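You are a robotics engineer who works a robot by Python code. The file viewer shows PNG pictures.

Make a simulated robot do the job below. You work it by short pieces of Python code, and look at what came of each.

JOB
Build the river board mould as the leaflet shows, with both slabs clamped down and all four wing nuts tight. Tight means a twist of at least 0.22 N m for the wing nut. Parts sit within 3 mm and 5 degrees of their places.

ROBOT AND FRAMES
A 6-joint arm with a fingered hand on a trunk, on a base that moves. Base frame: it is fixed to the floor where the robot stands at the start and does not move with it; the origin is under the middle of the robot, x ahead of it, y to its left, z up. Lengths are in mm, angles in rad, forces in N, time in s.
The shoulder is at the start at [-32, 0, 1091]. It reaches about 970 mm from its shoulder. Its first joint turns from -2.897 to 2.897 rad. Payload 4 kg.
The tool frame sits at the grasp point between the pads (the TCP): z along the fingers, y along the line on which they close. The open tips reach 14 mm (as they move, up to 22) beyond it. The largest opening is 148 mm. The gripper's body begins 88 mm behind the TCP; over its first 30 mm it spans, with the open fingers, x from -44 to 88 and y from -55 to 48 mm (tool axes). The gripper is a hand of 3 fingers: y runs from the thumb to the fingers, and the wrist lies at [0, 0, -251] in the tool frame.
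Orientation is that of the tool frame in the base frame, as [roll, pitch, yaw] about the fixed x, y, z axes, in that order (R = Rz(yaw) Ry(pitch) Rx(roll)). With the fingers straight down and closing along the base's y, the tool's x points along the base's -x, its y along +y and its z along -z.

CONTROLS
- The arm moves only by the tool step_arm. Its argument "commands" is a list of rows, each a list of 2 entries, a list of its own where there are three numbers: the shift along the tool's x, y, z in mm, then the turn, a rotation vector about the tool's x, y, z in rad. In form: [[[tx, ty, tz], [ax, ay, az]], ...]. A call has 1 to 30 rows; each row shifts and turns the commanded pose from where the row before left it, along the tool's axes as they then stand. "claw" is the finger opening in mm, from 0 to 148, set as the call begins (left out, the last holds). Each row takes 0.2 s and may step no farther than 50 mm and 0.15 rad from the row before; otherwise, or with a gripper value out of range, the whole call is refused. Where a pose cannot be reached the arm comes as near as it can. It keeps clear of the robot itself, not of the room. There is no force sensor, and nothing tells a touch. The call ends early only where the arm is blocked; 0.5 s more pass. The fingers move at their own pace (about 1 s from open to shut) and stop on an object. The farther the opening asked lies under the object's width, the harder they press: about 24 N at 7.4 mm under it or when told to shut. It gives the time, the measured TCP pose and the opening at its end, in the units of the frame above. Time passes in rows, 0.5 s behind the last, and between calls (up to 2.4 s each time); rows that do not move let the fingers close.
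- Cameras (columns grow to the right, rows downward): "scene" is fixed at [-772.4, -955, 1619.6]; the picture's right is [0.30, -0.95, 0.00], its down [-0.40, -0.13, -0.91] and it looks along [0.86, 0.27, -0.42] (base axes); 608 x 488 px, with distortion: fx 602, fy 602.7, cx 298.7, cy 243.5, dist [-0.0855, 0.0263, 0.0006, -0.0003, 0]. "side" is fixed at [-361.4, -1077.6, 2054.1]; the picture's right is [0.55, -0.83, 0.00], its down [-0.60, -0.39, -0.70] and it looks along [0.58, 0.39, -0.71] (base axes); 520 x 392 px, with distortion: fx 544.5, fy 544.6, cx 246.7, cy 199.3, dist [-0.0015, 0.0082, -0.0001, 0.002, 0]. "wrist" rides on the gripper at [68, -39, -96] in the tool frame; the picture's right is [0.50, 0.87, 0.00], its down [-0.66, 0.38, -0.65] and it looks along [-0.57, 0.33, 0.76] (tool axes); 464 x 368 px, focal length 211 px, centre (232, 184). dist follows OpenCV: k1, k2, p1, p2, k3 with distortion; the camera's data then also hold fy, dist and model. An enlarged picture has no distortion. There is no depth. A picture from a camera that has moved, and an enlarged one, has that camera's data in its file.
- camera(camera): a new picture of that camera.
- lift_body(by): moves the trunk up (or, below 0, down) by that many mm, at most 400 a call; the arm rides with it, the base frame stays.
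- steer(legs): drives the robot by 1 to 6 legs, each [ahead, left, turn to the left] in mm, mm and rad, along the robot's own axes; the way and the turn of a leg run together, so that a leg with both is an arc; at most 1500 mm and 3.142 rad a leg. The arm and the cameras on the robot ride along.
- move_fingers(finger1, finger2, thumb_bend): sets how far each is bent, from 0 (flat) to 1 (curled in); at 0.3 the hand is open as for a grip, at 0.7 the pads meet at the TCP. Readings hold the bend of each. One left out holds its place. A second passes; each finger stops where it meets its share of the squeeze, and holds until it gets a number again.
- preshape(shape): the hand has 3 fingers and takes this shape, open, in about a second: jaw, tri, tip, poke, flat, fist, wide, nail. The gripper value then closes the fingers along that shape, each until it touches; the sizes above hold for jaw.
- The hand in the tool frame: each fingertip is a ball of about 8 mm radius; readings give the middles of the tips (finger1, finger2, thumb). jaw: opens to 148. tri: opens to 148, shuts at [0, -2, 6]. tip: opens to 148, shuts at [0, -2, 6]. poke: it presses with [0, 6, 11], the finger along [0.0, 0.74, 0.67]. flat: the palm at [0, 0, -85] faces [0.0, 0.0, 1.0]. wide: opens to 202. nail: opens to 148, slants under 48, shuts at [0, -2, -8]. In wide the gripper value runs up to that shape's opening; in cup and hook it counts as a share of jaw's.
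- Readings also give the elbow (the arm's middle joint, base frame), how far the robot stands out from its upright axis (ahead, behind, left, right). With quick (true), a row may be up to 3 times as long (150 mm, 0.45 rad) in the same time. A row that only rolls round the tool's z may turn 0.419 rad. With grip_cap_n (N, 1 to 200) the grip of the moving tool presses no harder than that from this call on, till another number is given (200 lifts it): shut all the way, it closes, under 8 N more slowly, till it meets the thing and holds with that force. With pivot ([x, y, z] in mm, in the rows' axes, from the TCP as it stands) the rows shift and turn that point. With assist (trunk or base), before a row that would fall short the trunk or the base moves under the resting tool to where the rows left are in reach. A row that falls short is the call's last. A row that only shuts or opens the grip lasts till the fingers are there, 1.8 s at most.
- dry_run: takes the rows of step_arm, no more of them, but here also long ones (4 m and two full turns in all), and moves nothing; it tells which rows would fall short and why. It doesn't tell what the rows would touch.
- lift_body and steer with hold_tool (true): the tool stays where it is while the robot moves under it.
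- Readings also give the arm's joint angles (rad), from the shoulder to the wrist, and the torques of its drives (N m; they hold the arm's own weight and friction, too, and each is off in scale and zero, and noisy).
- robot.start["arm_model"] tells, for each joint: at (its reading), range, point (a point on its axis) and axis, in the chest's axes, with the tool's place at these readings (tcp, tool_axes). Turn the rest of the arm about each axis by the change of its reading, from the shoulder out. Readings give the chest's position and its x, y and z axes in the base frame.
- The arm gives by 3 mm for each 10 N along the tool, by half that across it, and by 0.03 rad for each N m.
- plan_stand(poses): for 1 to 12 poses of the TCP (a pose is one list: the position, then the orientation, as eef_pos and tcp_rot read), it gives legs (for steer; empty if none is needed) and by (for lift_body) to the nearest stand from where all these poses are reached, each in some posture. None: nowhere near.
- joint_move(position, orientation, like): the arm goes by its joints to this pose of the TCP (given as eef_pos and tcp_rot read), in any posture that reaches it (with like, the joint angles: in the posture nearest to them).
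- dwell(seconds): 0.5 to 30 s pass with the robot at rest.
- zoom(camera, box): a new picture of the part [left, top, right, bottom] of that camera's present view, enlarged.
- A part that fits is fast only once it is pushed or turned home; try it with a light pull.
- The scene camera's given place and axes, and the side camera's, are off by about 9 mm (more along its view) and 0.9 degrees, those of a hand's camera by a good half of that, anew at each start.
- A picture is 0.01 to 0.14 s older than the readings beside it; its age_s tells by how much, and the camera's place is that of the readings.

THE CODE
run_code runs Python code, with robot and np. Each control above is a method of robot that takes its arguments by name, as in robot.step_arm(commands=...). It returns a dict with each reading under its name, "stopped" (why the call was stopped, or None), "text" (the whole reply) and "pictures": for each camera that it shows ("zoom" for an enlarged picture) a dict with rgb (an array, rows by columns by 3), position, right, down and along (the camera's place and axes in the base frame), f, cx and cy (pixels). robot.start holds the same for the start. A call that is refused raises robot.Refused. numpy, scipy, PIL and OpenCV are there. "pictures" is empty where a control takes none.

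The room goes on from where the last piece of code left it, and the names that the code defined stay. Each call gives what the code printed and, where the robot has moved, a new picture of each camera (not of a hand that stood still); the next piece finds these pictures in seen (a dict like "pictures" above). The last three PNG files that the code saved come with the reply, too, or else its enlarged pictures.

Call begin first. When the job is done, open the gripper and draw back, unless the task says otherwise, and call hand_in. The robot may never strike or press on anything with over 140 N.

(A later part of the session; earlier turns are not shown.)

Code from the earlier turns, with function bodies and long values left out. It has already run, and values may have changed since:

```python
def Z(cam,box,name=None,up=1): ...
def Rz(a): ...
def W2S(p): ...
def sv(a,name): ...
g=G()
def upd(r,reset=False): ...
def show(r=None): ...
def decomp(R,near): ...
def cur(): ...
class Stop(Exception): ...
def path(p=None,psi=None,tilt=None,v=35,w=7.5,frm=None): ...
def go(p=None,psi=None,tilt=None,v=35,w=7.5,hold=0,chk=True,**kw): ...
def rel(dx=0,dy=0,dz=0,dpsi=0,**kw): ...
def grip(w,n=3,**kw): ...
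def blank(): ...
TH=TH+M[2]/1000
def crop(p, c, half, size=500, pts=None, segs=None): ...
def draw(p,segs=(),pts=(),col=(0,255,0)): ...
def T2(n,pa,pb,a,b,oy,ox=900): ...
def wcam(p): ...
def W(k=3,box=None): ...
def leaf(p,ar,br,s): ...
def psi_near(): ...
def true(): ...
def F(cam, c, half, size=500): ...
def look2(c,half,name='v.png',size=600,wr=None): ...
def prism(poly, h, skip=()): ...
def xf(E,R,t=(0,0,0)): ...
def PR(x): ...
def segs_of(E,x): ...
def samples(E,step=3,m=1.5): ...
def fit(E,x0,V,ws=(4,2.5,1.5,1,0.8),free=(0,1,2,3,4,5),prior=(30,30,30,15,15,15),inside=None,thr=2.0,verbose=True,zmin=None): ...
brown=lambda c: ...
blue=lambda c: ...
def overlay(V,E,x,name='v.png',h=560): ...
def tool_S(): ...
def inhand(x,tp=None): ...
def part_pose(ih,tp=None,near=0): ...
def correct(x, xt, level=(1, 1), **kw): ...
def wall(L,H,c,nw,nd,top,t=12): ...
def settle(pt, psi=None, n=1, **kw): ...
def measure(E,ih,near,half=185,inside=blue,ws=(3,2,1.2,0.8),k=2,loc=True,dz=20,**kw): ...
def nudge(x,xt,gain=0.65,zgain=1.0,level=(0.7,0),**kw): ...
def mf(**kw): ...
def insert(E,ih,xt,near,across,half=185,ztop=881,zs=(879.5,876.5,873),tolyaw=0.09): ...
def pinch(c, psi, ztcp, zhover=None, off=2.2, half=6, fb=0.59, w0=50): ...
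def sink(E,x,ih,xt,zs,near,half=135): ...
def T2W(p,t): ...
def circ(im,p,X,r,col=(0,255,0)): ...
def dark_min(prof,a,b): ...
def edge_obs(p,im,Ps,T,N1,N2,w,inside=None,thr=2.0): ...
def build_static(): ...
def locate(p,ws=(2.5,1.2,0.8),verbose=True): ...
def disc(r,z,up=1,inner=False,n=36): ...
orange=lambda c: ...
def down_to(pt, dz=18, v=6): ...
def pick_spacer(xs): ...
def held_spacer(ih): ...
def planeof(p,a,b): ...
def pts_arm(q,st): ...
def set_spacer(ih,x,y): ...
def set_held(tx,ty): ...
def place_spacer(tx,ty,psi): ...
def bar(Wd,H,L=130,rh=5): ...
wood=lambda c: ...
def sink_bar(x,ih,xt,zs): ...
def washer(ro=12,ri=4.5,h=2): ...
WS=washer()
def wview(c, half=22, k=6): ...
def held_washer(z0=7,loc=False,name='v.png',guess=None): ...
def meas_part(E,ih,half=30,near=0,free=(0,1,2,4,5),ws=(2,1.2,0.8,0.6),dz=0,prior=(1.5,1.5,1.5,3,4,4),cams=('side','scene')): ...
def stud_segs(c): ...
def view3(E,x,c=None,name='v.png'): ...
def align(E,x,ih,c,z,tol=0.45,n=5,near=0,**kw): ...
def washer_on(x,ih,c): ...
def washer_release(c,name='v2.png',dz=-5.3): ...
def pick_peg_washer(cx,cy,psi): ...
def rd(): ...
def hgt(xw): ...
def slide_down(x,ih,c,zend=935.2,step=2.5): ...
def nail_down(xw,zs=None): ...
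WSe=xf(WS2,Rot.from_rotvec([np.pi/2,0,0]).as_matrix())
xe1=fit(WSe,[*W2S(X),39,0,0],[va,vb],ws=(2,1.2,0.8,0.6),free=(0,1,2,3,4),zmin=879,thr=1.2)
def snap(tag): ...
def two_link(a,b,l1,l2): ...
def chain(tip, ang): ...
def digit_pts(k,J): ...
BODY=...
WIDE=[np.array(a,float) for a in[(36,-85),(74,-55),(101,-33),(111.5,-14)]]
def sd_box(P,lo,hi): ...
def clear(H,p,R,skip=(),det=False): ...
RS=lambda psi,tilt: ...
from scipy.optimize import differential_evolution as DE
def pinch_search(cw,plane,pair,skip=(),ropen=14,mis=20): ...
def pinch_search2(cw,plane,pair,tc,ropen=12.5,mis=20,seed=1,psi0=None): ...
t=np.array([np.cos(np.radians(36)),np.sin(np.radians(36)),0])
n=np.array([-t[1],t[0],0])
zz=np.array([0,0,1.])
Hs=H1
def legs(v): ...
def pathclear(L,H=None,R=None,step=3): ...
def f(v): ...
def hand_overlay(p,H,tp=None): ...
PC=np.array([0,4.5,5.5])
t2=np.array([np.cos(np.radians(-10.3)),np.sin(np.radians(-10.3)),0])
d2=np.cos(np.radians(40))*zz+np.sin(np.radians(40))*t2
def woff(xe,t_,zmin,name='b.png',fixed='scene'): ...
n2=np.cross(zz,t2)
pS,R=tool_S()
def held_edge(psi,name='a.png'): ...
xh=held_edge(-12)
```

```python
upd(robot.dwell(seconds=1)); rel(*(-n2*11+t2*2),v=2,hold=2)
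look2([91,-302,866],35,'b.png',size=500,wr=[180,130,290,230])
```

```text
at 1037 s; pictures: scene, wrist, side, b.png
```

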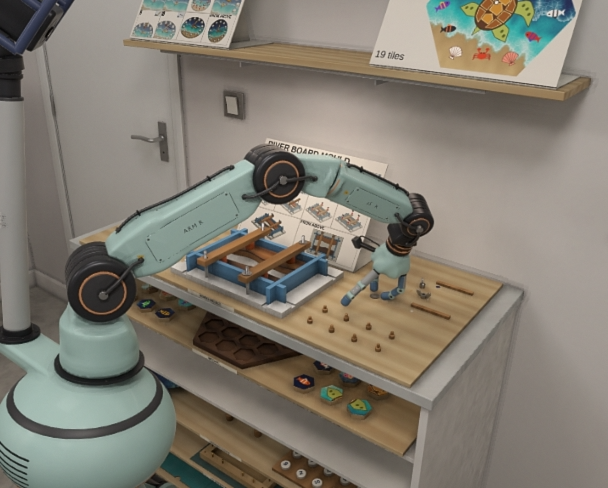

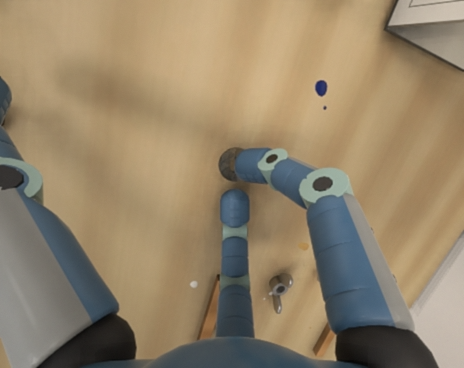

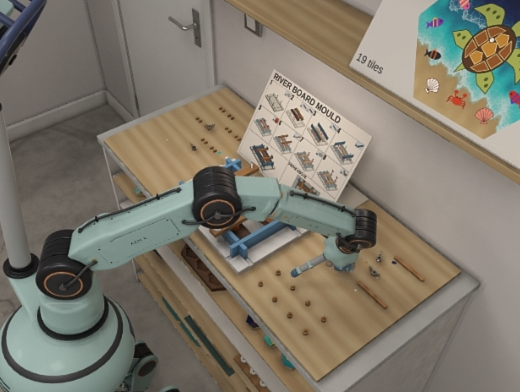

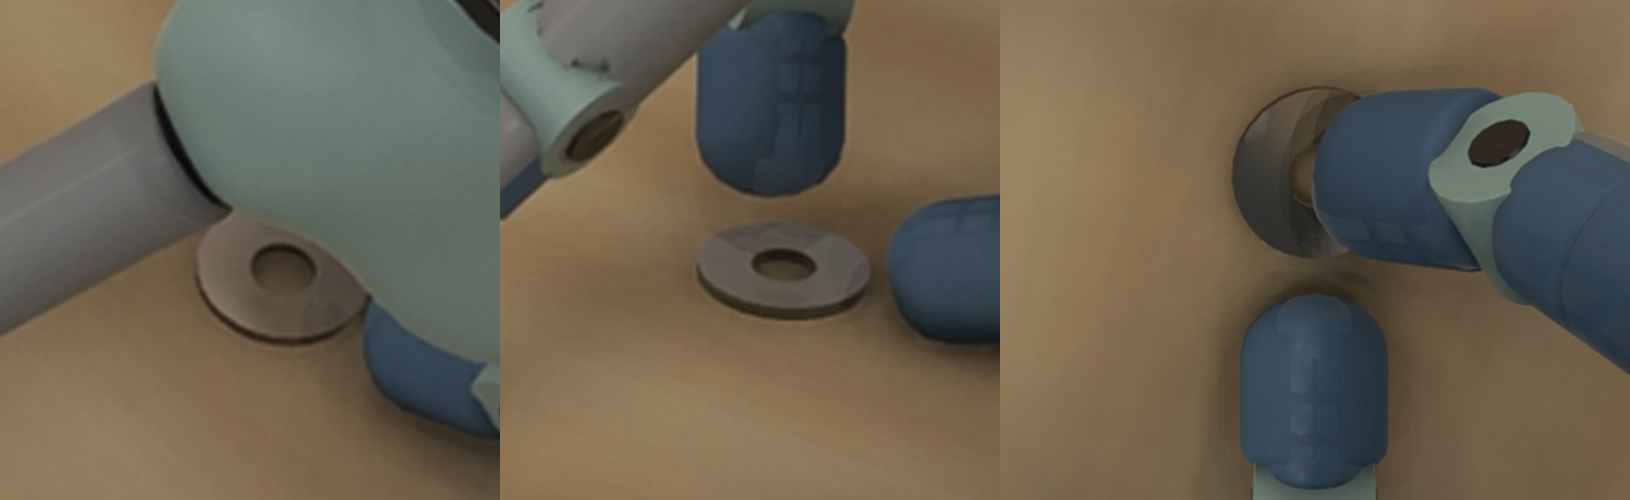

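```python
rel(dz=15,v=5); go([None,None,1000],v=25,grip_cap_n=10)
mf(finger1=0.67,finger2=0.67); upd(robot.dwell(seconds=1.5)); print(g.st['bend'],g.st['fingertips'])
H=np.vstack([digit_pts(k,chain((r,5.5),45)) for k in('f1','f2') for r in(9,14)]+[digit_pts('th',WIDE),BODY]); Hs=H
cw=np.array([110.8,98.4,889.7])
def parts(v):
    R=RS(v[0],v[1:3]); pt=cw+v[3]*t+[0,0,v[4]]; a=np.degrees(np.arccos(min(1,abs(R[:,0]@n)))); return R,pt-R@PC,a
def f(v):
    R,p,a=parts(v); return -clear(H,p,R)+max(0,a-24)
r=DE(f,[(20,50),(-25,0),(10,30),(-2,3),(3,5.5)],seed=2,maxiter=50,popsize=10,tol=1e-3,polish=False); v1=r.x; R1,p1,a=parts(v1)
print(v1.round(1),a,p1,{k:float(x) for k,x in clear(H,p1,R1,(),True).items()})
def f(v):
    c_=np.array(pathclear(legs(v)[:4],step=4)); return -np.minimum(c_,7).min()-0.2*np.minimum(c_,7).sum()
r=DE(f,[(30,75),(0,22),(-12,15),(0,20),(-10,15),(-10,10)],seed=0,maxiter=22,popsize=7,polish=False); L1=legs(r.x); print(r.x.round(1)); print(np.round(L1,1),np.round(pathclear(L1,step=1.5),1))
blank()
```

```text
bend [0.67, 0.66, 0.0] [[11.0, 7.1, 5.3], [-13.0, 7.4, 7.2], [0.3, -110.9, -14.2]] None
[0.67, 0.67, 0.0] [[11.0, 7.1, 5.3], [-12.8, 6.1, 5.9], [0.3, -110.9, -14.2]]
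[ 33.7 -11.9  19.3  -0.4   5.5] 22.777120065656067 [107.84  93.87 900.21] {'plate': 3.3, 'longB': 4.1, 'shortL': 3.4, 'barL': 5.1, 'studBL': 3.4, 'slab': 3.4}
[39.9 14.5 -2.   0.5 13.3  5.8]
[[107.8  93.9 900.2]
 [114.6  98.8 910.2]
 [129.1  96.8 910.7]
 [142.4 102.6 940.7]
 [142.4 102.6 990.7]] [ 2.3  2.7  7.4 11.9]
at 1042 s; pictures: scene, wrist, side
```

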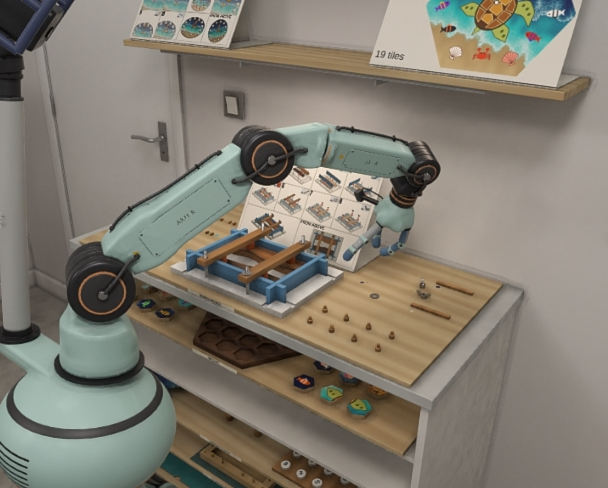

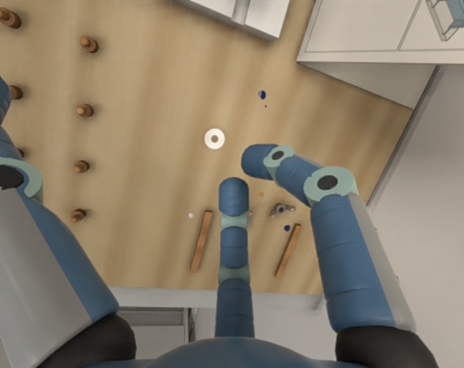

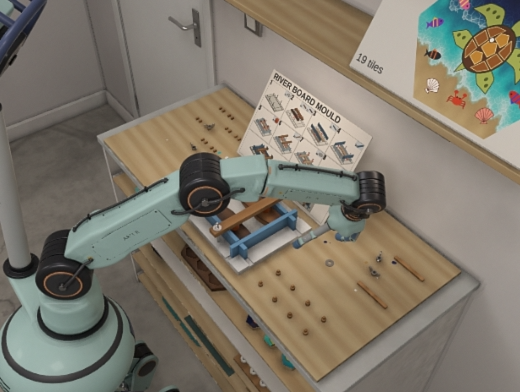

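```python
def goc(p=None,psi=None,tilt=None,minc=5,H=None,**kw):
    P=path(p,psi,tilt,8,3); m=min(clear(Hs if H is None else H,W2S(a),Rz(TH).T@b) for a,b in P)
    if m<minc: raise Stop('model clearance %.1f'%m)
    return go(p,psi,tilt,**kw)
goc([100,-100,1005],33.7,(-11.9,19.3),v=30); goc([138,102.6,1000],v=25,grip_cap_n=5)
goc([138,102.6,945],v=12,hold=2)
def where():
    wl=locate(W(2),verbose=False); tp=(W2S(wl['tp']),Rz(TH).T@wl['tR']); ps_,tl=decomp(wl['tR'],psi_near()); print('tcp',tp[0],'cmd',cur()[0],'psi %.1f'%ps_,tl,{k:float(x) for k,x in clear(Hs,*tp,(),True).items()}); g.wl=wl; return tp
tp=where(); sv(draw(g.wl,segs_of(WSe,xe1)),'a.png'); look2([115,90,935],70,'b.png')
```

```text
tcp [133.19 103.58 944.35] cmd [138.  102.6 945. ] psi 33.9 [-12.14  19.27] {'barL': 9.7}
at 1048 s; pictures: scene, wrist, side, a.png, b.png
```

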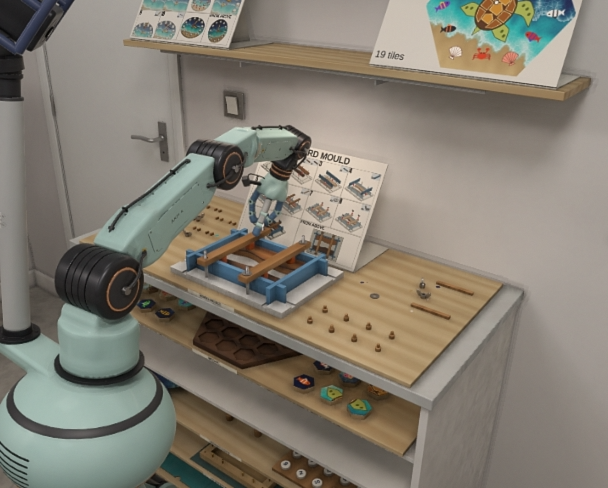

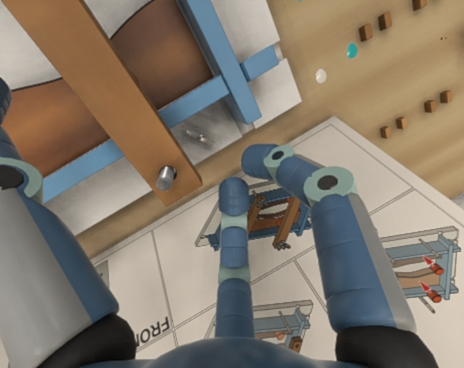

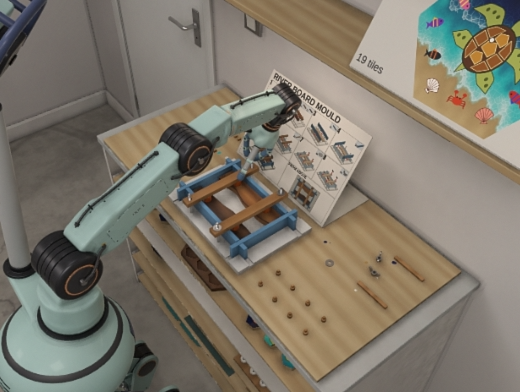

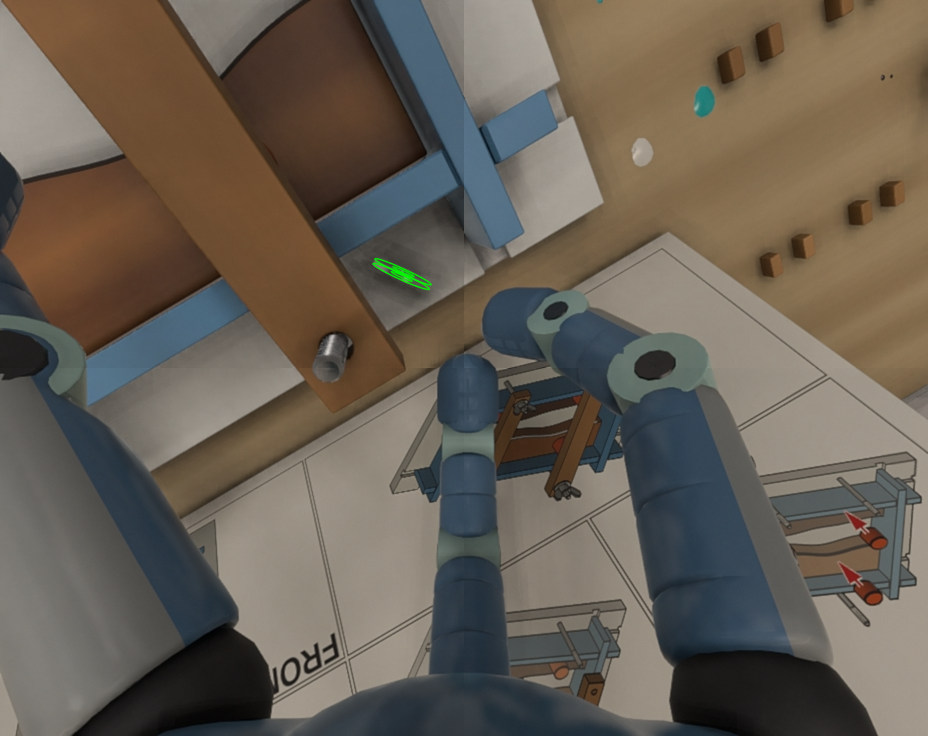

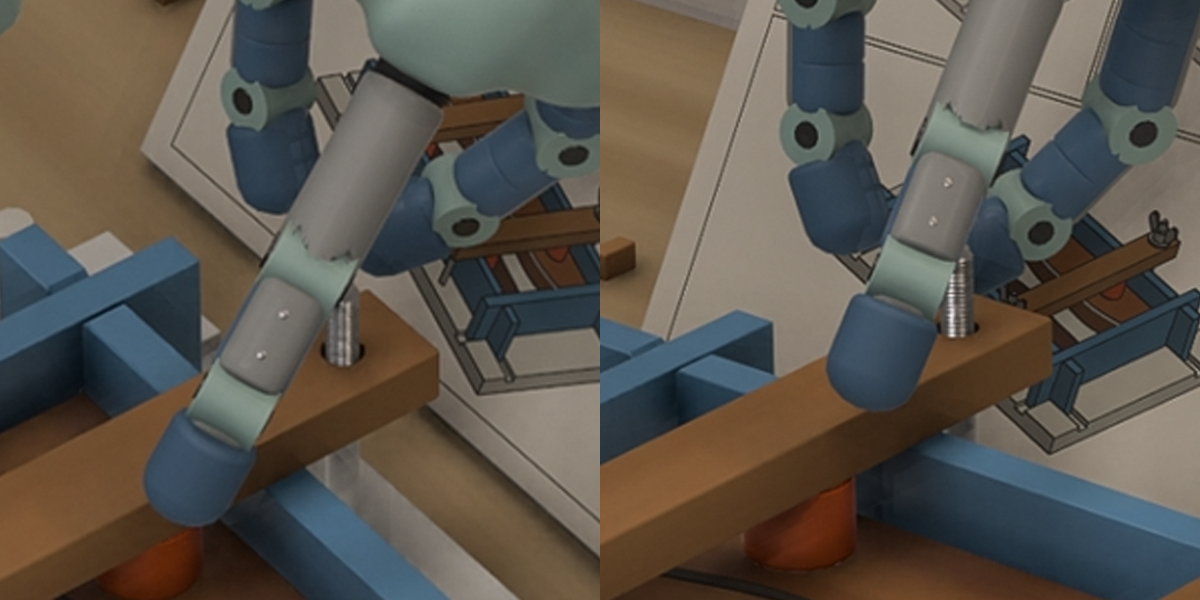

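```python
show()
def step_to(pt,tp,v=3,gain=0.9):
    d=gain*(np.array(pt)-tp[0]); rel(*d,v=v,hold=2); tp=where(); print('    err',tp[0]-pt,'tau',g.st['joint torques'][:6]); return tp
tp=step_to(L1[3],tp,gain=0.8)
tp=step_to((L1[3]+L1[2])/2,tp,gain=1)
tp=step_to(L1[2]+[1.5,0.5,2],tp,gain=1)
sv(draw(g.wl,segs_of(WSe,xe1)),'a.png'); look2([115,90,925],55,'b.png')
```

```text
t 1048.3 S [131.79 103.32 943.3 ] psi 33.8 tilt [-11.91  18.75] dcmd [-6.21  0.72 -1.7 ] w 105.5 stop None
   q [-0.136, 0.977, 0.0, 0.642, 0.34, 1.534, -0.496] tau [-0.83, -27.37, -0.28, -5.93, 0.29, -0.18, -0.12] tips [[11.0, 7.1, 5.3], [-12.8, 6.1, 5.9], [0.3, -110.9, -14.2]]
tcp [140.7  102.69 940.98] cmd [145.38 101.79 942.08] psi 33.9 [-12.2   19.26] {'barL': 13.4, 'leaf': 12.5}
    err [-1.72  0.13  0.27] tau [-0.46, -27.74, -0.35, -5.89, 0.39, -0.17]
tcp [137.53  98.97 926.69] cmd [140.44  98.77 926.81] psi 33.9 [-12.19  19.31] {'barL': 8.6, 'leaf': 8.1}
    err [ 1.78 -0.71  0.99] tau [-0.71, -27.41, -0.4, -6.1, 0.34, -0.09]
tcp [129.18  97.08 913.35] cmd [133.51  97.08 912.82] psi 33.9 [-12.17  19.25] {'shortL': 10.2, 'barL': 8.0, 'leaf': 8.7}
    err [-1.42 -0.19  0.65] tau [-0.67, -27.13, -0.34, -6.4, 0.3, -0.01]
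at 1053 s; pictures: scene, wrist, side, a.png, b.png
```

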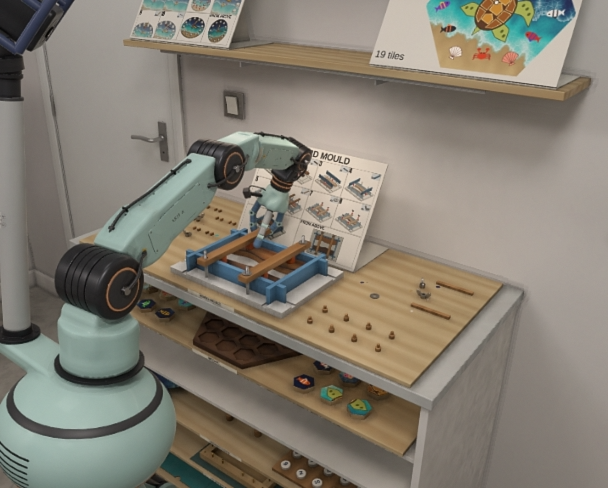

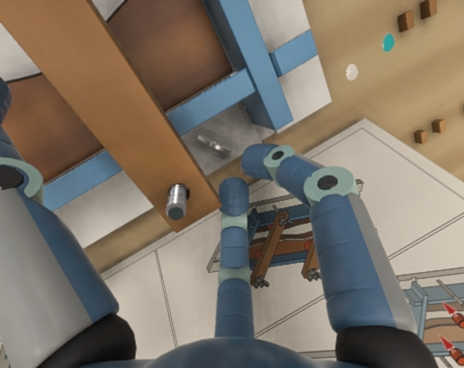

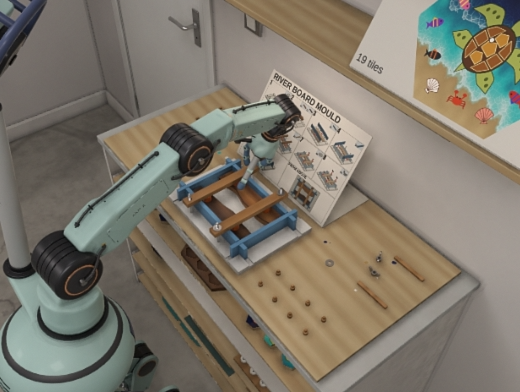

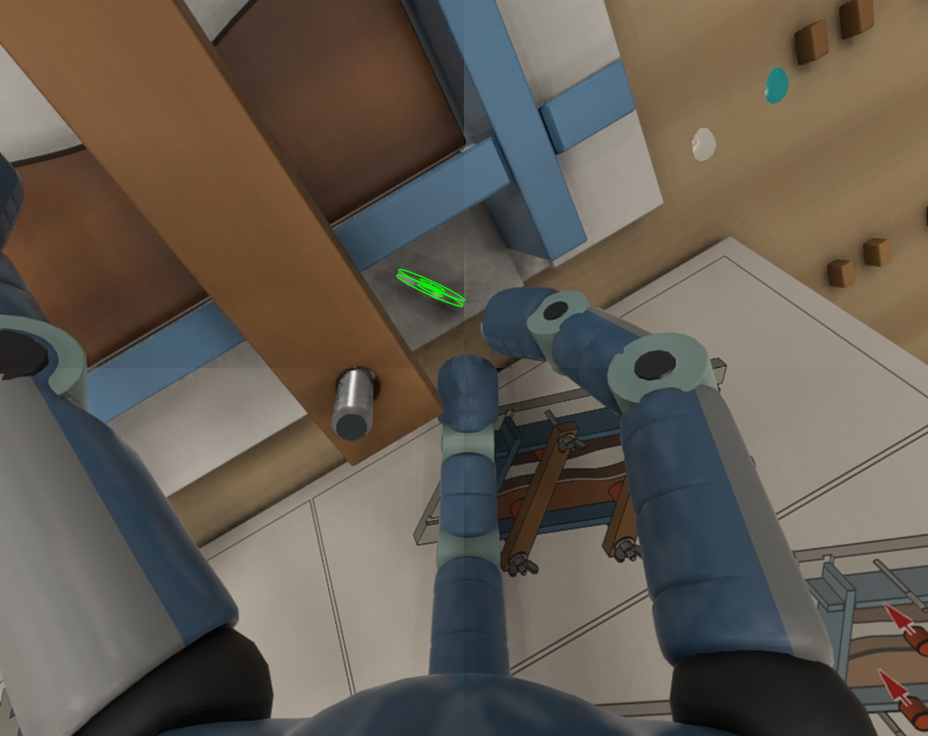

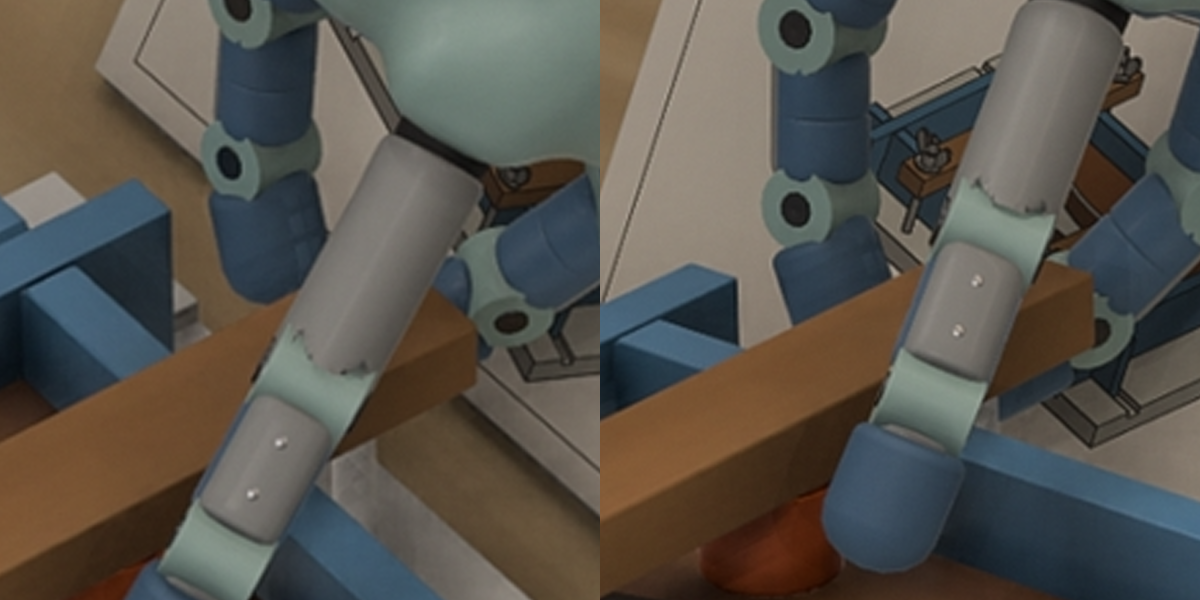

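```python
Hopen=np.vstack([digit_pts(k,chain((14,5.5),45)) for k in('f1','f2')])
def wclear(p,R):
    P=Hopen[:,:3]@R.T+p-cw; a=np.abs(P@n)-1; b=np.hypot(P@t,P[:,2])-12; return (np.hypot(np.maximum(a,0),np.maximum(b,0))-Hopen[:,3]).min()
print([round(wclear(L1[2]+(L1[1]-L1[2])*s,R1),1) for s in np.linspace(0,1,6)],[round(wclear(L1[1]+(L1[0]-L1[1])*s,R1),1) for s in np.linspace(0,1,6)])
tp=step_to((L1[2]+L1[1])/2,tp,gain=1,v=2.5)
tp=step_to(L1[1]+[1.5,0,0],tp,gain=0.9,v=2); print(wclear(*tp))
o=woff(xe1,t,879,fixed=None); look2([115,90,925],55,'c.png')
```

```text
[np.float64(8.6), np.float64(7.4), np.float64(6.5), np.float64(6.2), np.float64(4.6), np.float64(2.1)] [np.float64(2.1), np.float64(1.3), np.float64(1.1), np.float64(1.1), np.float64(0.9), np.float64(0.8)]
tcp [122.08  98.1  910.72] cmd [126.17  97.77 909.91] psi 33.9 [-12.19  19.28] {'plate': 13.9, 'shortL': 4.8, 'barL': 6.1, 'slab': 14.4, 'leaf': 13.5}
    err [0.23 0.33 0.28] tau [-0.49, -27.01, -0.38, -6.05, 0.35, -0.06]
tcp [117.02  98.48 909.91] cmd [120.78  98.37 909.42] psi 33.9 [-12.07  19.31] {'plate': 13.0, 'longB': 13.2, 'shortL': 3.1, 'barL': 3.3, 'studBL': 13.0, 'slab': 13.4}
    err [ 0.93 -0.29 -0.27] tau [-0.54, -26.16, -0.25, -6.27, 0.32, 0.01]
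4.03449029493793
fit [111.    98.26 889.34  35.88  -0.22   0.  ] n [92] med 0.18 inl 0.83
washer from pinch (t,n,z) [ -9.71   1.47 -15.26]
at 1055 s; pictures: scene, wrist, side, b.png, c.png
```

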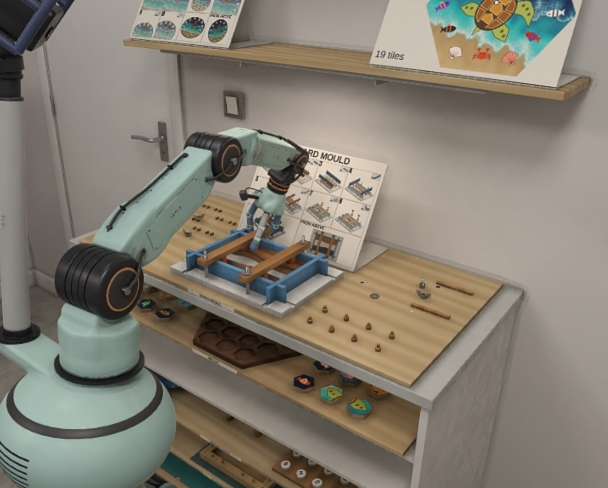

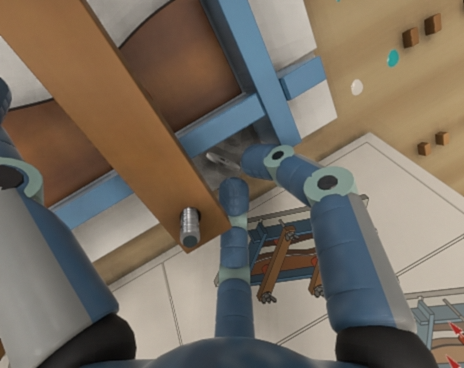

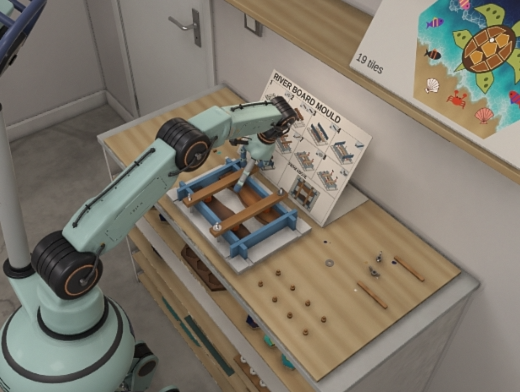

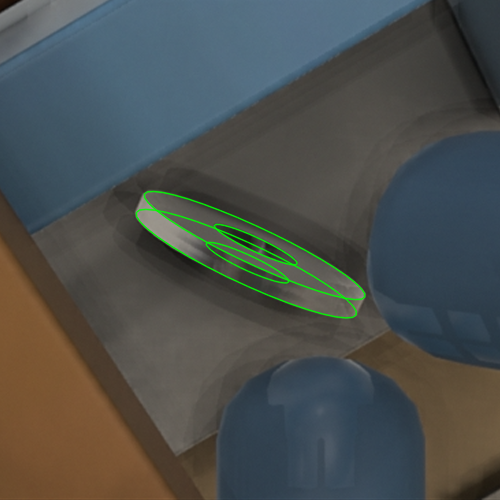

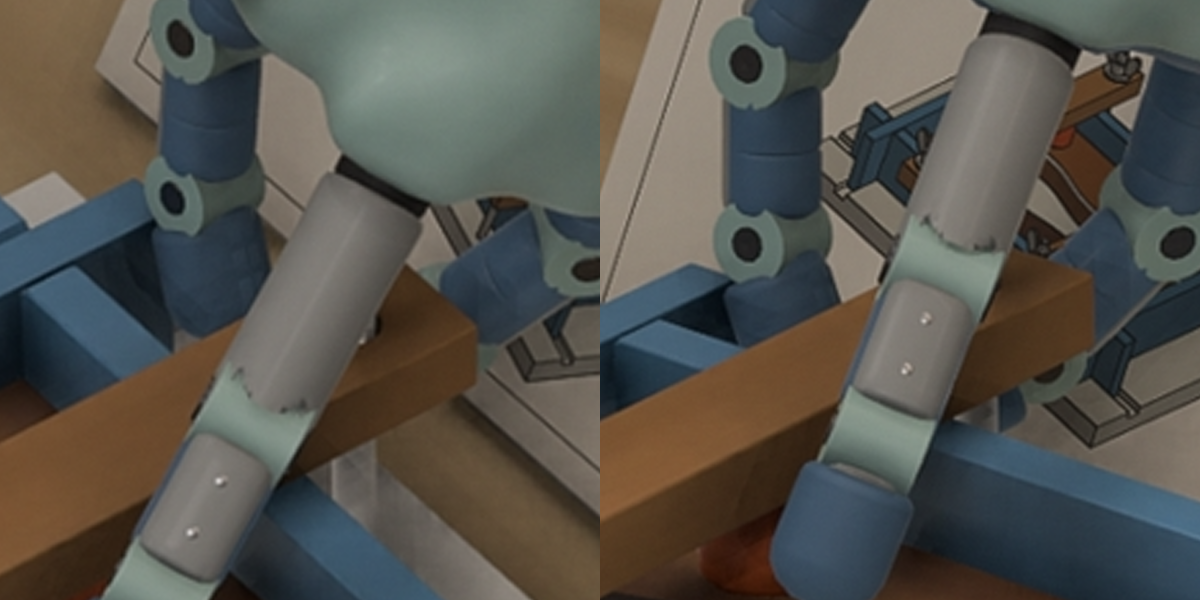

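```python
d=(o[0]+5.5)*t+0.8*(o[1]-0.1)*n+(o[2]+11)*zz; rel(*d,v=1.8,hold=2); tp=where(); o=woff(xe1,t,879,'a.png',fixed=None)
if abs(o[1])<1.3:
    d=(o[0]+0.6)*t+0.6*(o[1]-0.1)*n+(o[2]+5.4)*zz; rel(*d,v=1.8,hold=2); tp=where(); o=woff(xe1,t,879,'b.png',fixed=None)
show()
```

```text
tcp [112.52  96.42 906.13] cmd [116.73  96.78 905.16] psi 33.9 [-12.17  19.31] {'plate': 9.2, 'longB': 8.7, 'shortL': 2.7, 'barL': 4.0, 'studBL': 8.8, 'slab': 9.7}
fit [111.45  98.88 889.62  35.88  -0.22   0.  ] n [94] med 0.29 inl 0.77
washer from pinch (t,n,z) [ -5.46  -0.38 -11.89]
tcp [108.74  93.44 899.19] cmd [112.97  93.7  898.67] psi 33.9 [-12.1   19.29] {'plate': 2.3, 'longB': 4.9, 'shortL': 3.4, 'barL': 6.6, 'studBL': 4.1, 'slab': 2.7}
fit [110.56  98.75 888.9   35.88  -0.22   0.  ] n [94] med 0.35 inl 0.70
washer from pinch (t,n,z) [-0.12  0.48 -5.04]
t 1058.0 S [108.02  93.16 898.2 ] psi 33.6 tilt [-11.75  18.86] dcmd [-4.95 -0.54 -0.47] w 105.4 stop None
   q [-0.126, 0.901, 0.0, 0.93, 0.349, 1.339, -0.578] tau [-1.06, -25.53, -0.45, -6.08, 0.31, 0.02, -0.08] tips [[11.0, 7.1, 5.3], [-12.8, 6.1, 5.9], [0.3, -110.9, -14.2]]
at 1058 s; pictures: scene, wrist, side, a.png, b.png
```

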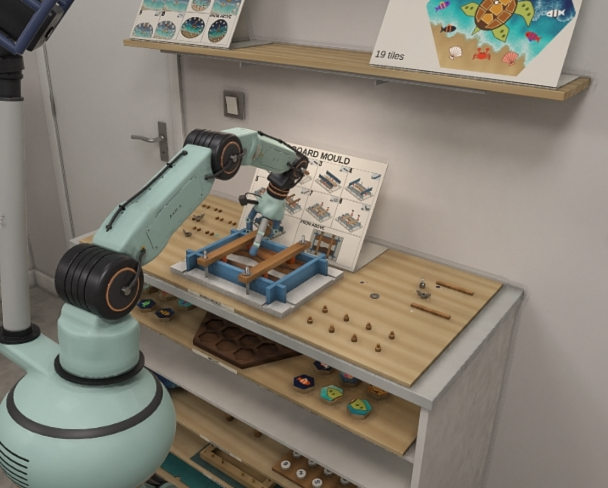

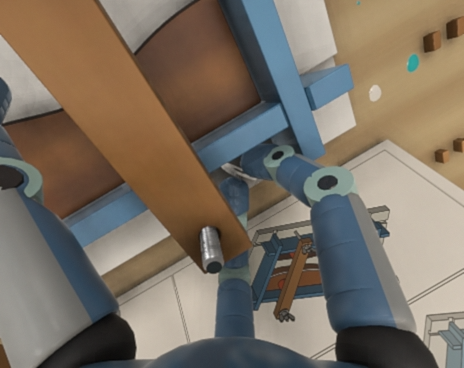

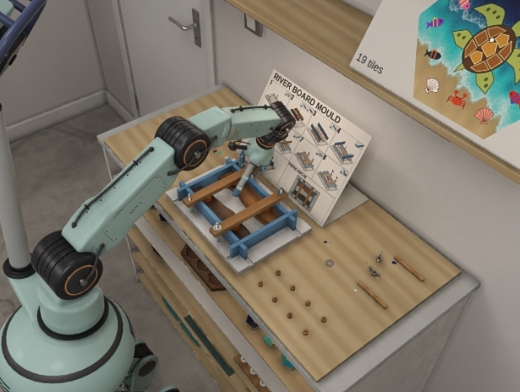

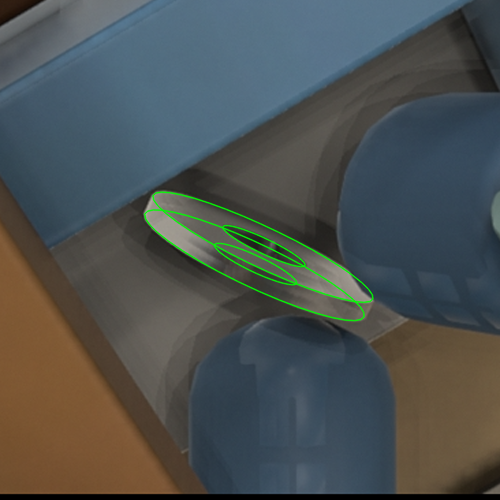

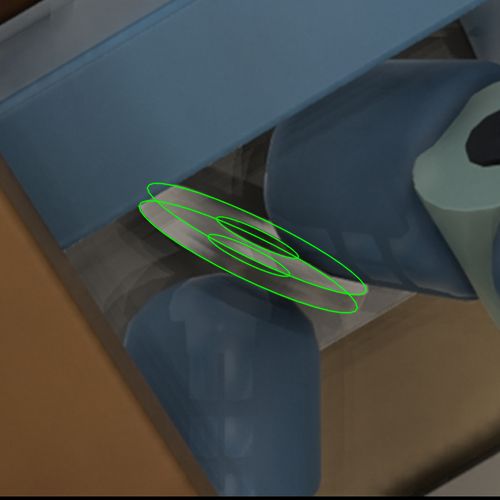

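```python
mf(finger1=0.74,finger2=0.74); upd(robot.dwell(seconds=1)); print(g.st['bend'],g.st['fingertips'])
a=Z('wrist',[195,140,275,215])['rgb']; sv(np.ascontiguousarray(a).astype(np.uint8),'a.png')
```

```text
bend [0.71, 0.71, 0.0] [[6.8, 4.5, 3.6], [-7.4, 4.7, 3.6], [0.3, -110.9, -14.2]] None
[0.71, 0.71, 0.0] [[6.8, 4.5, 3.6], [-7.4, 4.7, 3.6], [0.3, -110.9, -14.2]]
at 1060 s; pictures: scene, wrist, side, a.png
```

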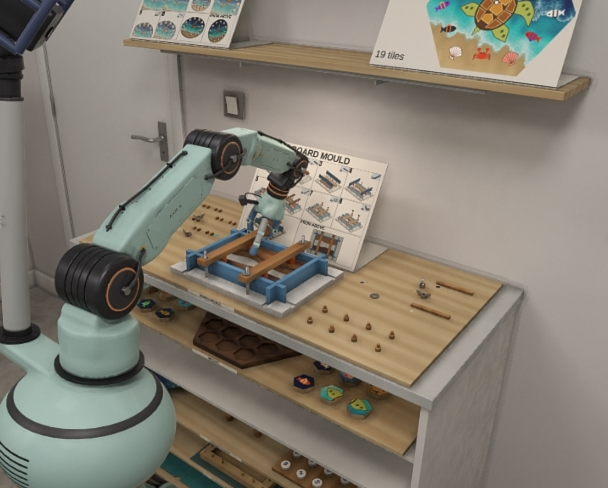

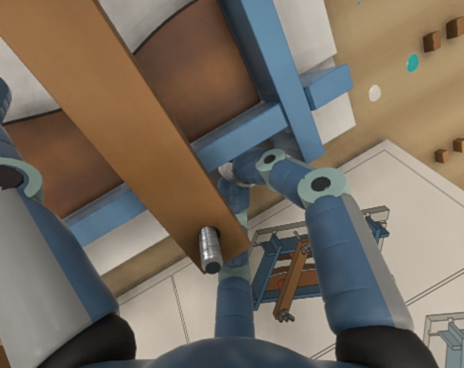

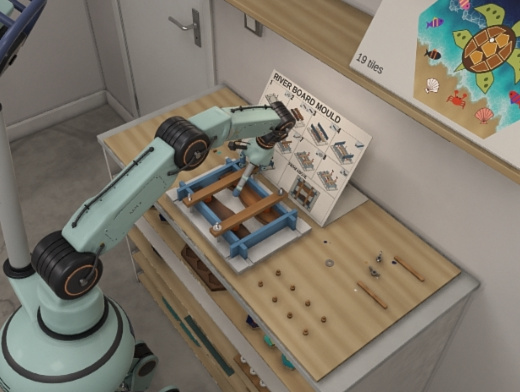

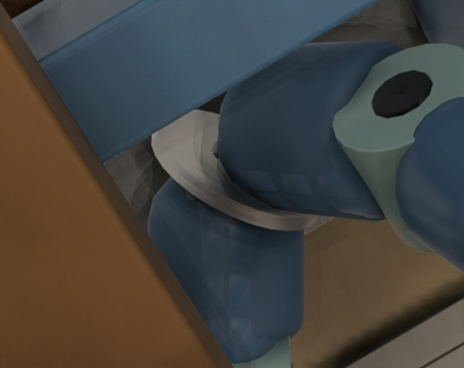

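```python
for pt in [[113,96.3,905],[121,97.5,909],[130,97,912],[137,99.5,926],[141,102.5,943]]:
    tp=step_to(np.array(pt,float),tp,gain=1,v=2.5)
rel(dz=57,v=10,hold=1); print(g.st['bend'],g.st['fingertips'])
a=Z('wrist',[195,140,275,215])['rgb']; sv(np.ascontiguousarray(a).astype(np.uint8),'a.png')
```

```text
tcp [112.39  96.37 905.27] cmd [117.23  96.56 904.48] psi 33.9 [-12.14  19.25] {'plate': 8.4, 'longB': 8.6, 'shortL': 2.3, 'barL': 4.5, 'studBL': 8.6, 'slab': 8.9}
    err [-0.61  0.07  0.27] tau [-0.3, -26.27, -0.4, -5.79, 0.38, -0.11]
tcp [122.12  99.13 907.71] cmd [125.83  97.69 908.21] psi 33.9 [-12.13  19.28] {'plate': 10.9, 'shortL': 2.9, 'barL': 8.1, 'slab': 11.3, 'leaf': 12.0}
    err [ 1.12  1.63 -1.29] tau [-0.35, -27.11, -0.41, -5.72, 0.41, -0.14]
tcp [129.02  96.37 912.24] cmd [133.72  95.56 912.5 ] psi 33.9 [-12.13  19.32] {'shortL': 10.4, 'barL': 8.5, 'leaf': 8.3}
    err [-0.98 -0.63  0.24] tau [-0.53, -27.4, -0.43, -5.76, 0.37, -0.17]
tcp [138.05  98.88 926.76] cmd [141.69  98.69 926.26] psi 33.9 [-12.1   19.28] {'barL': 9.0, 'leaf': 7.7}
    err [ 1.05 -0.62  0.76] tau [-0.42, -27.1, -0.4, -5.98, 0.38, -0.13]
tcp [141.04 103.66 942.5 ] cmd [144.64 102.31 942.5 ] psi 33.9 [-12.1   19.28] {'barL': 14.4, 'leaf': 13.0}
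    err [ 0.04  1.16 -0.5 ] tau [-0.47, -27.48, -0.26, -5.95, 0.41, -0.13]
[0.71, 0.71, 0.0] [[6.8, 4.5, 3.6], [-7.4, 4.7, 3.6], [0.3, -110.9, -14.2]]
at 1070 s; pictures: scene, wrist, side, a.png
```

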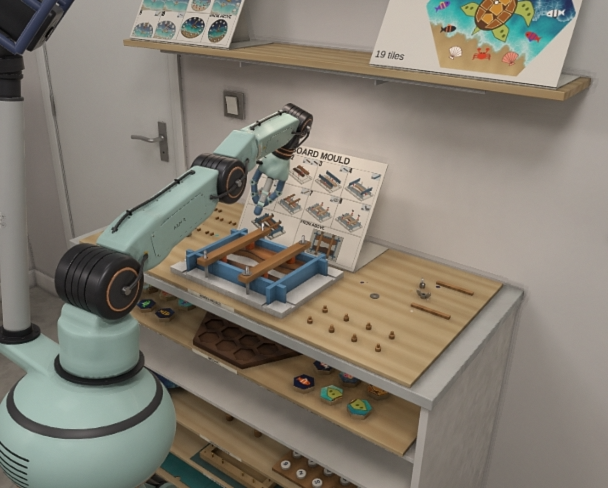

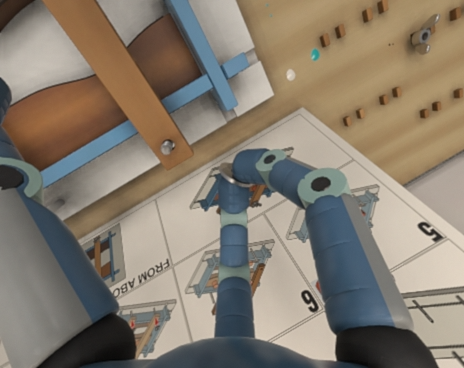

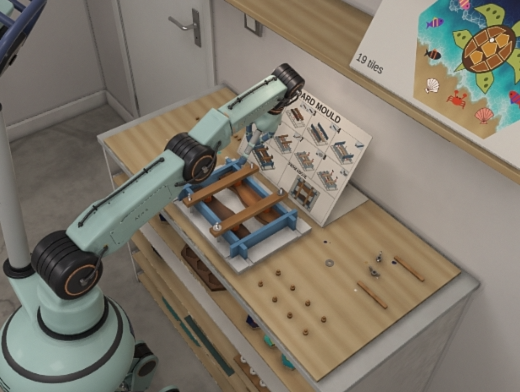

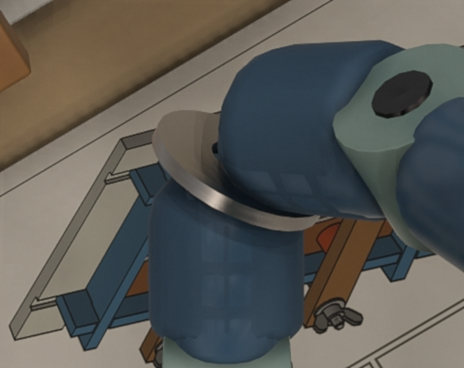

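```python
goc([80,-60,1005],v=20); goc([35,-350,1000],-12,(5.8,22.2),v=22,w=4); goc([None,None,900],v=12,hold=2)
xh=held_edge(-12); print(clear(Hs,tool_S()[0]-[0,0,18],tool_S()[1],(),True))
rel(dz=877.7-xh[2],v=4,hold=1); xh=held_edge(-12); rel(dz=873.9-xh[2],v=2,hold=2); print(clear(Hs,*tool_S(),(),True))
mf(finger1=0.69,finger2=0.6); upd(robot.dwell(seconds=3)); print(g.st['bend'],g.st['fingertips'])
rel(*(-n2*11+t2*2),v=2,hold=2)
look2([xh[0],xh[1]-5,866],35,'b.png',size=500,wr=[180,130,290,230])
```

```text
fit [  37.08 -347.97  893.85   -5.81   14.93    0.  ] n [67, 93] med 0.50 inl 0.69
in hand [-0.2   2.4   6.27]
{'board': np.float64(1.9)}
fit [  36.63 -348.03  878.6    -4.57   17.84    0.  ] n [62, 87] med 0.77 inl 0.61
in hand [-0.    2.33  6.91]
{'board': np.float64(0.7)}
bend [0.7, 0.67, 0.0] [[7.6, 4.3, 5.3], [-12.9, 6.7, 3.8], [0.3, -110.9, -14.2]] None
[0.69, 0.65, 0.0] [[8.7, 4.5, 5.6], [-16.9, 8.3, 4.1], [0.3, -110.9, -14.2]]
at 1086 s; pictures: scene, wrist, side, a.png, b.png
```

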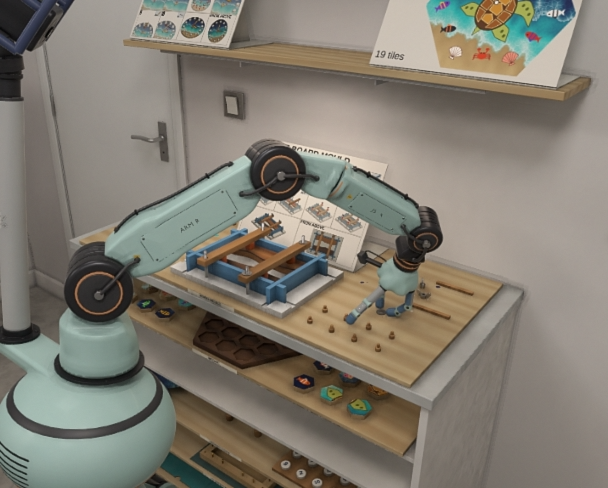

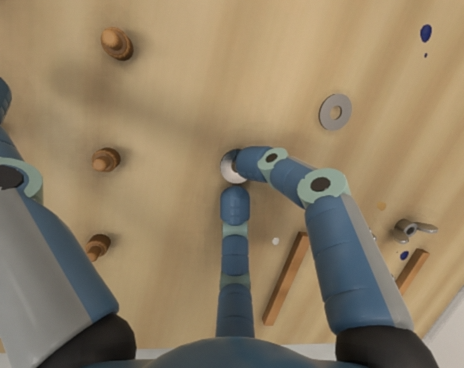

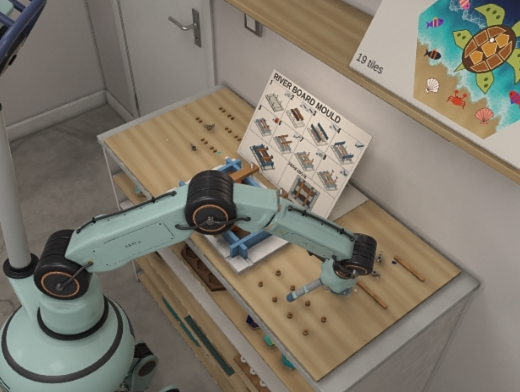

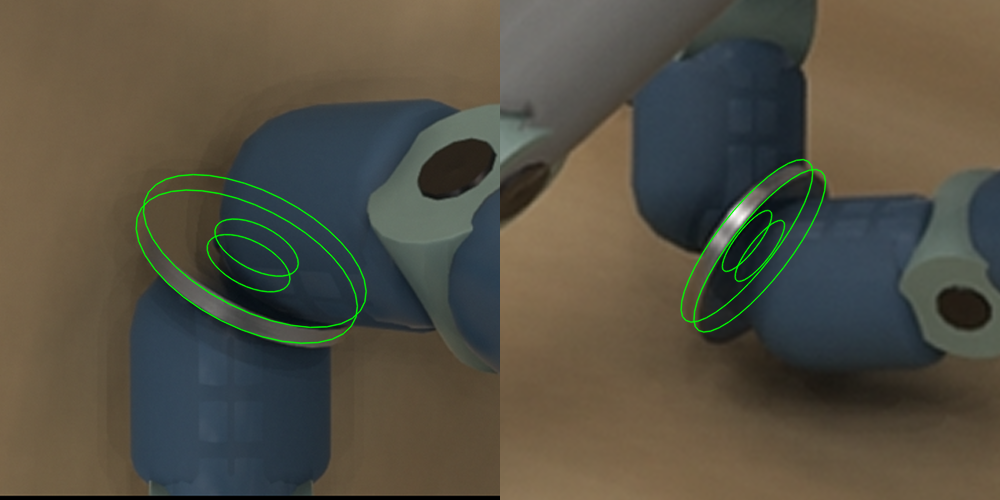

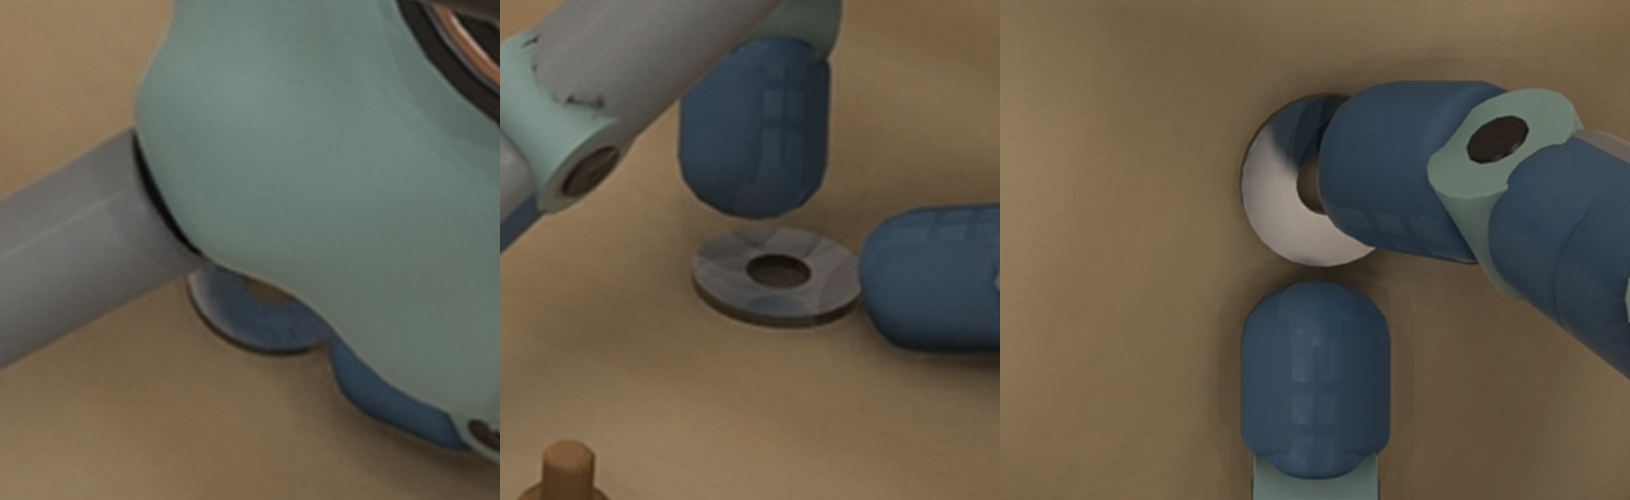

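```python
rel(dz=12,v=4); go([None,None,960],v=20,grip_cap_n=10); go([35,-355,960],-20,(0,0))
upd(robot.preshape(shape='nail')); upd(robot.dwell(seconds=1)); grip(35,8); go([35,-355,915],v=20,hold=3); show()
def find_flat(c_,z=861.5):
    V=[wview([*c_,z],25)]+[F(k,[*c_,z],25,400) for k in('side','scene')]
    x=fit(WS,[*c_,z,0,0,0],V,ws=(4,3,2,1.2,0.8),free=(0,1,2))
    sv(np.hstack([draw(p,segs_of(WS,x)) for p in [crop(V[0],x[:3],25,400)]+V[1:]]),'a.png'); return x
xw=find_flat([35,-354])
```

```text
t 1096.6 S [  33.08 -354.85  914.3 ] psi -19.9 tilt [ 0.12 -0.29] dcmd [-1.92  0.15 -0.7 ] w 35.5 stop None
   q [0.494, 0.674, 0.0, 1.309, 0.087, 1.018, -0.188] tau [1.41, -23.03, -0.34, -5.94, -0.05, -0.3, -0.1] tips [[21.2, 13.4, -7.8], [-22.8, 12.0, -8.0], [-0.5, -26.6, -7.9]]
fit [  37.4  -357.21  861.5     0.      0.      0.  ] n [74, 74, 77] med 0.29 inl 0.99
at 1097 s; pictures: scene, wrist, side, a.png
```

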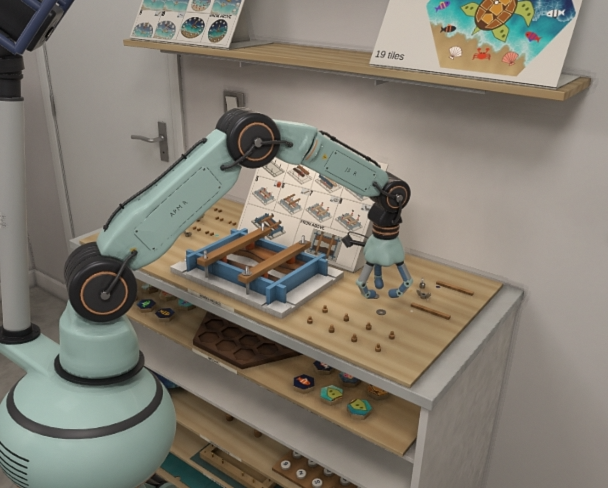

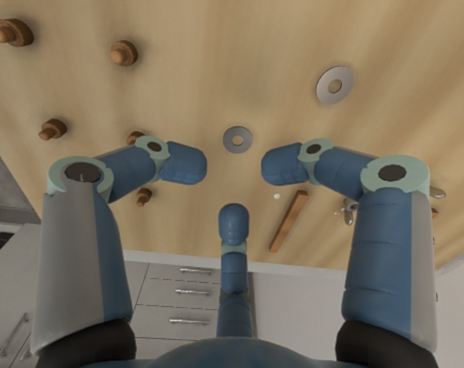

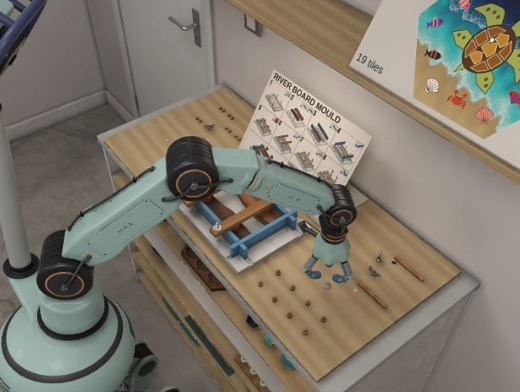

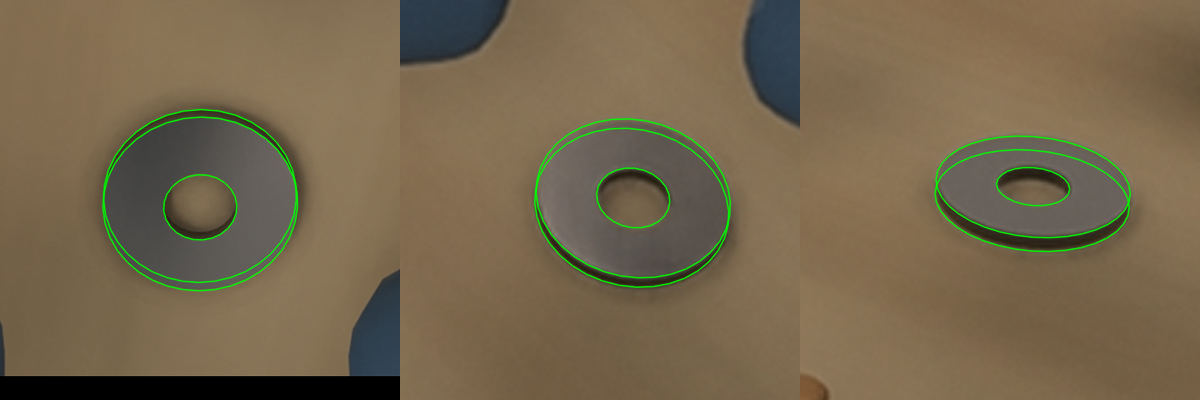

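```python
nail_down(xw)
grip(0,6,grip_cap_n=5); rd()
rel(dz=24,v=8,hold=2); rd()
ih=held_washer(z0=-0.7)
```

```text
down [  37.88 -357.44  866.36] err [ 0.48 -0.23 -0.15]
off [-0.41  0.35 -4.71]
off [ 0.12 -0.47 -2.28]
z cmd 863.5 meas 864.4 tau [-24.51, -5.19, -0.37] tips [[21.2, 13.4, -7.8], [-22.8, 12.0, -8.0], [-0.5, -26.6, -7.9]] w 35.5
off [ 0.15 -0.55  0.06]
z cmd 861.7 meas 861.7 tau [-23.7, -5.58, -0.35] tips [[21.2, 13.4, -7.8], [-22.8, 12.0, -8.0], [-0.5, -26.6, -7.9]] w 35.5
off [ 0.27 -0.61  0.29]
z cmd 860.7 meas 861.4 tau [-22.42, -5.21, -0.27] tips [[21.2, 13.4, -7.8], [-22.8, 12.0, -8.0], [-0.5, -26.6, -7.9]] w 35.5
z cmd 860.7 meas 861.7 tau [-22.76, -4.16, -0.18] tips [[14.3, 7.9, -7.1], [-14.1, 8.2, -8.4], [-0.1, -17.5, -9.4]] w 18.9
z cmd 884.7 meas 884.7 tau [-23.91, -5.54, -0.21] tips [[14.3, 8.3, -8.7], [-14.1, 8.2, -8.4], [-0.1, -17.5, -9.4]] w 19.0
fit [  35.92 -356.61  885.14    0.      0.52    0.02] n [51] med 0.23 inl 0.98
in hand [-0.21 -0.85 -0.74]
at 1103 s; pictures: scene, wrist, side, v.png
```

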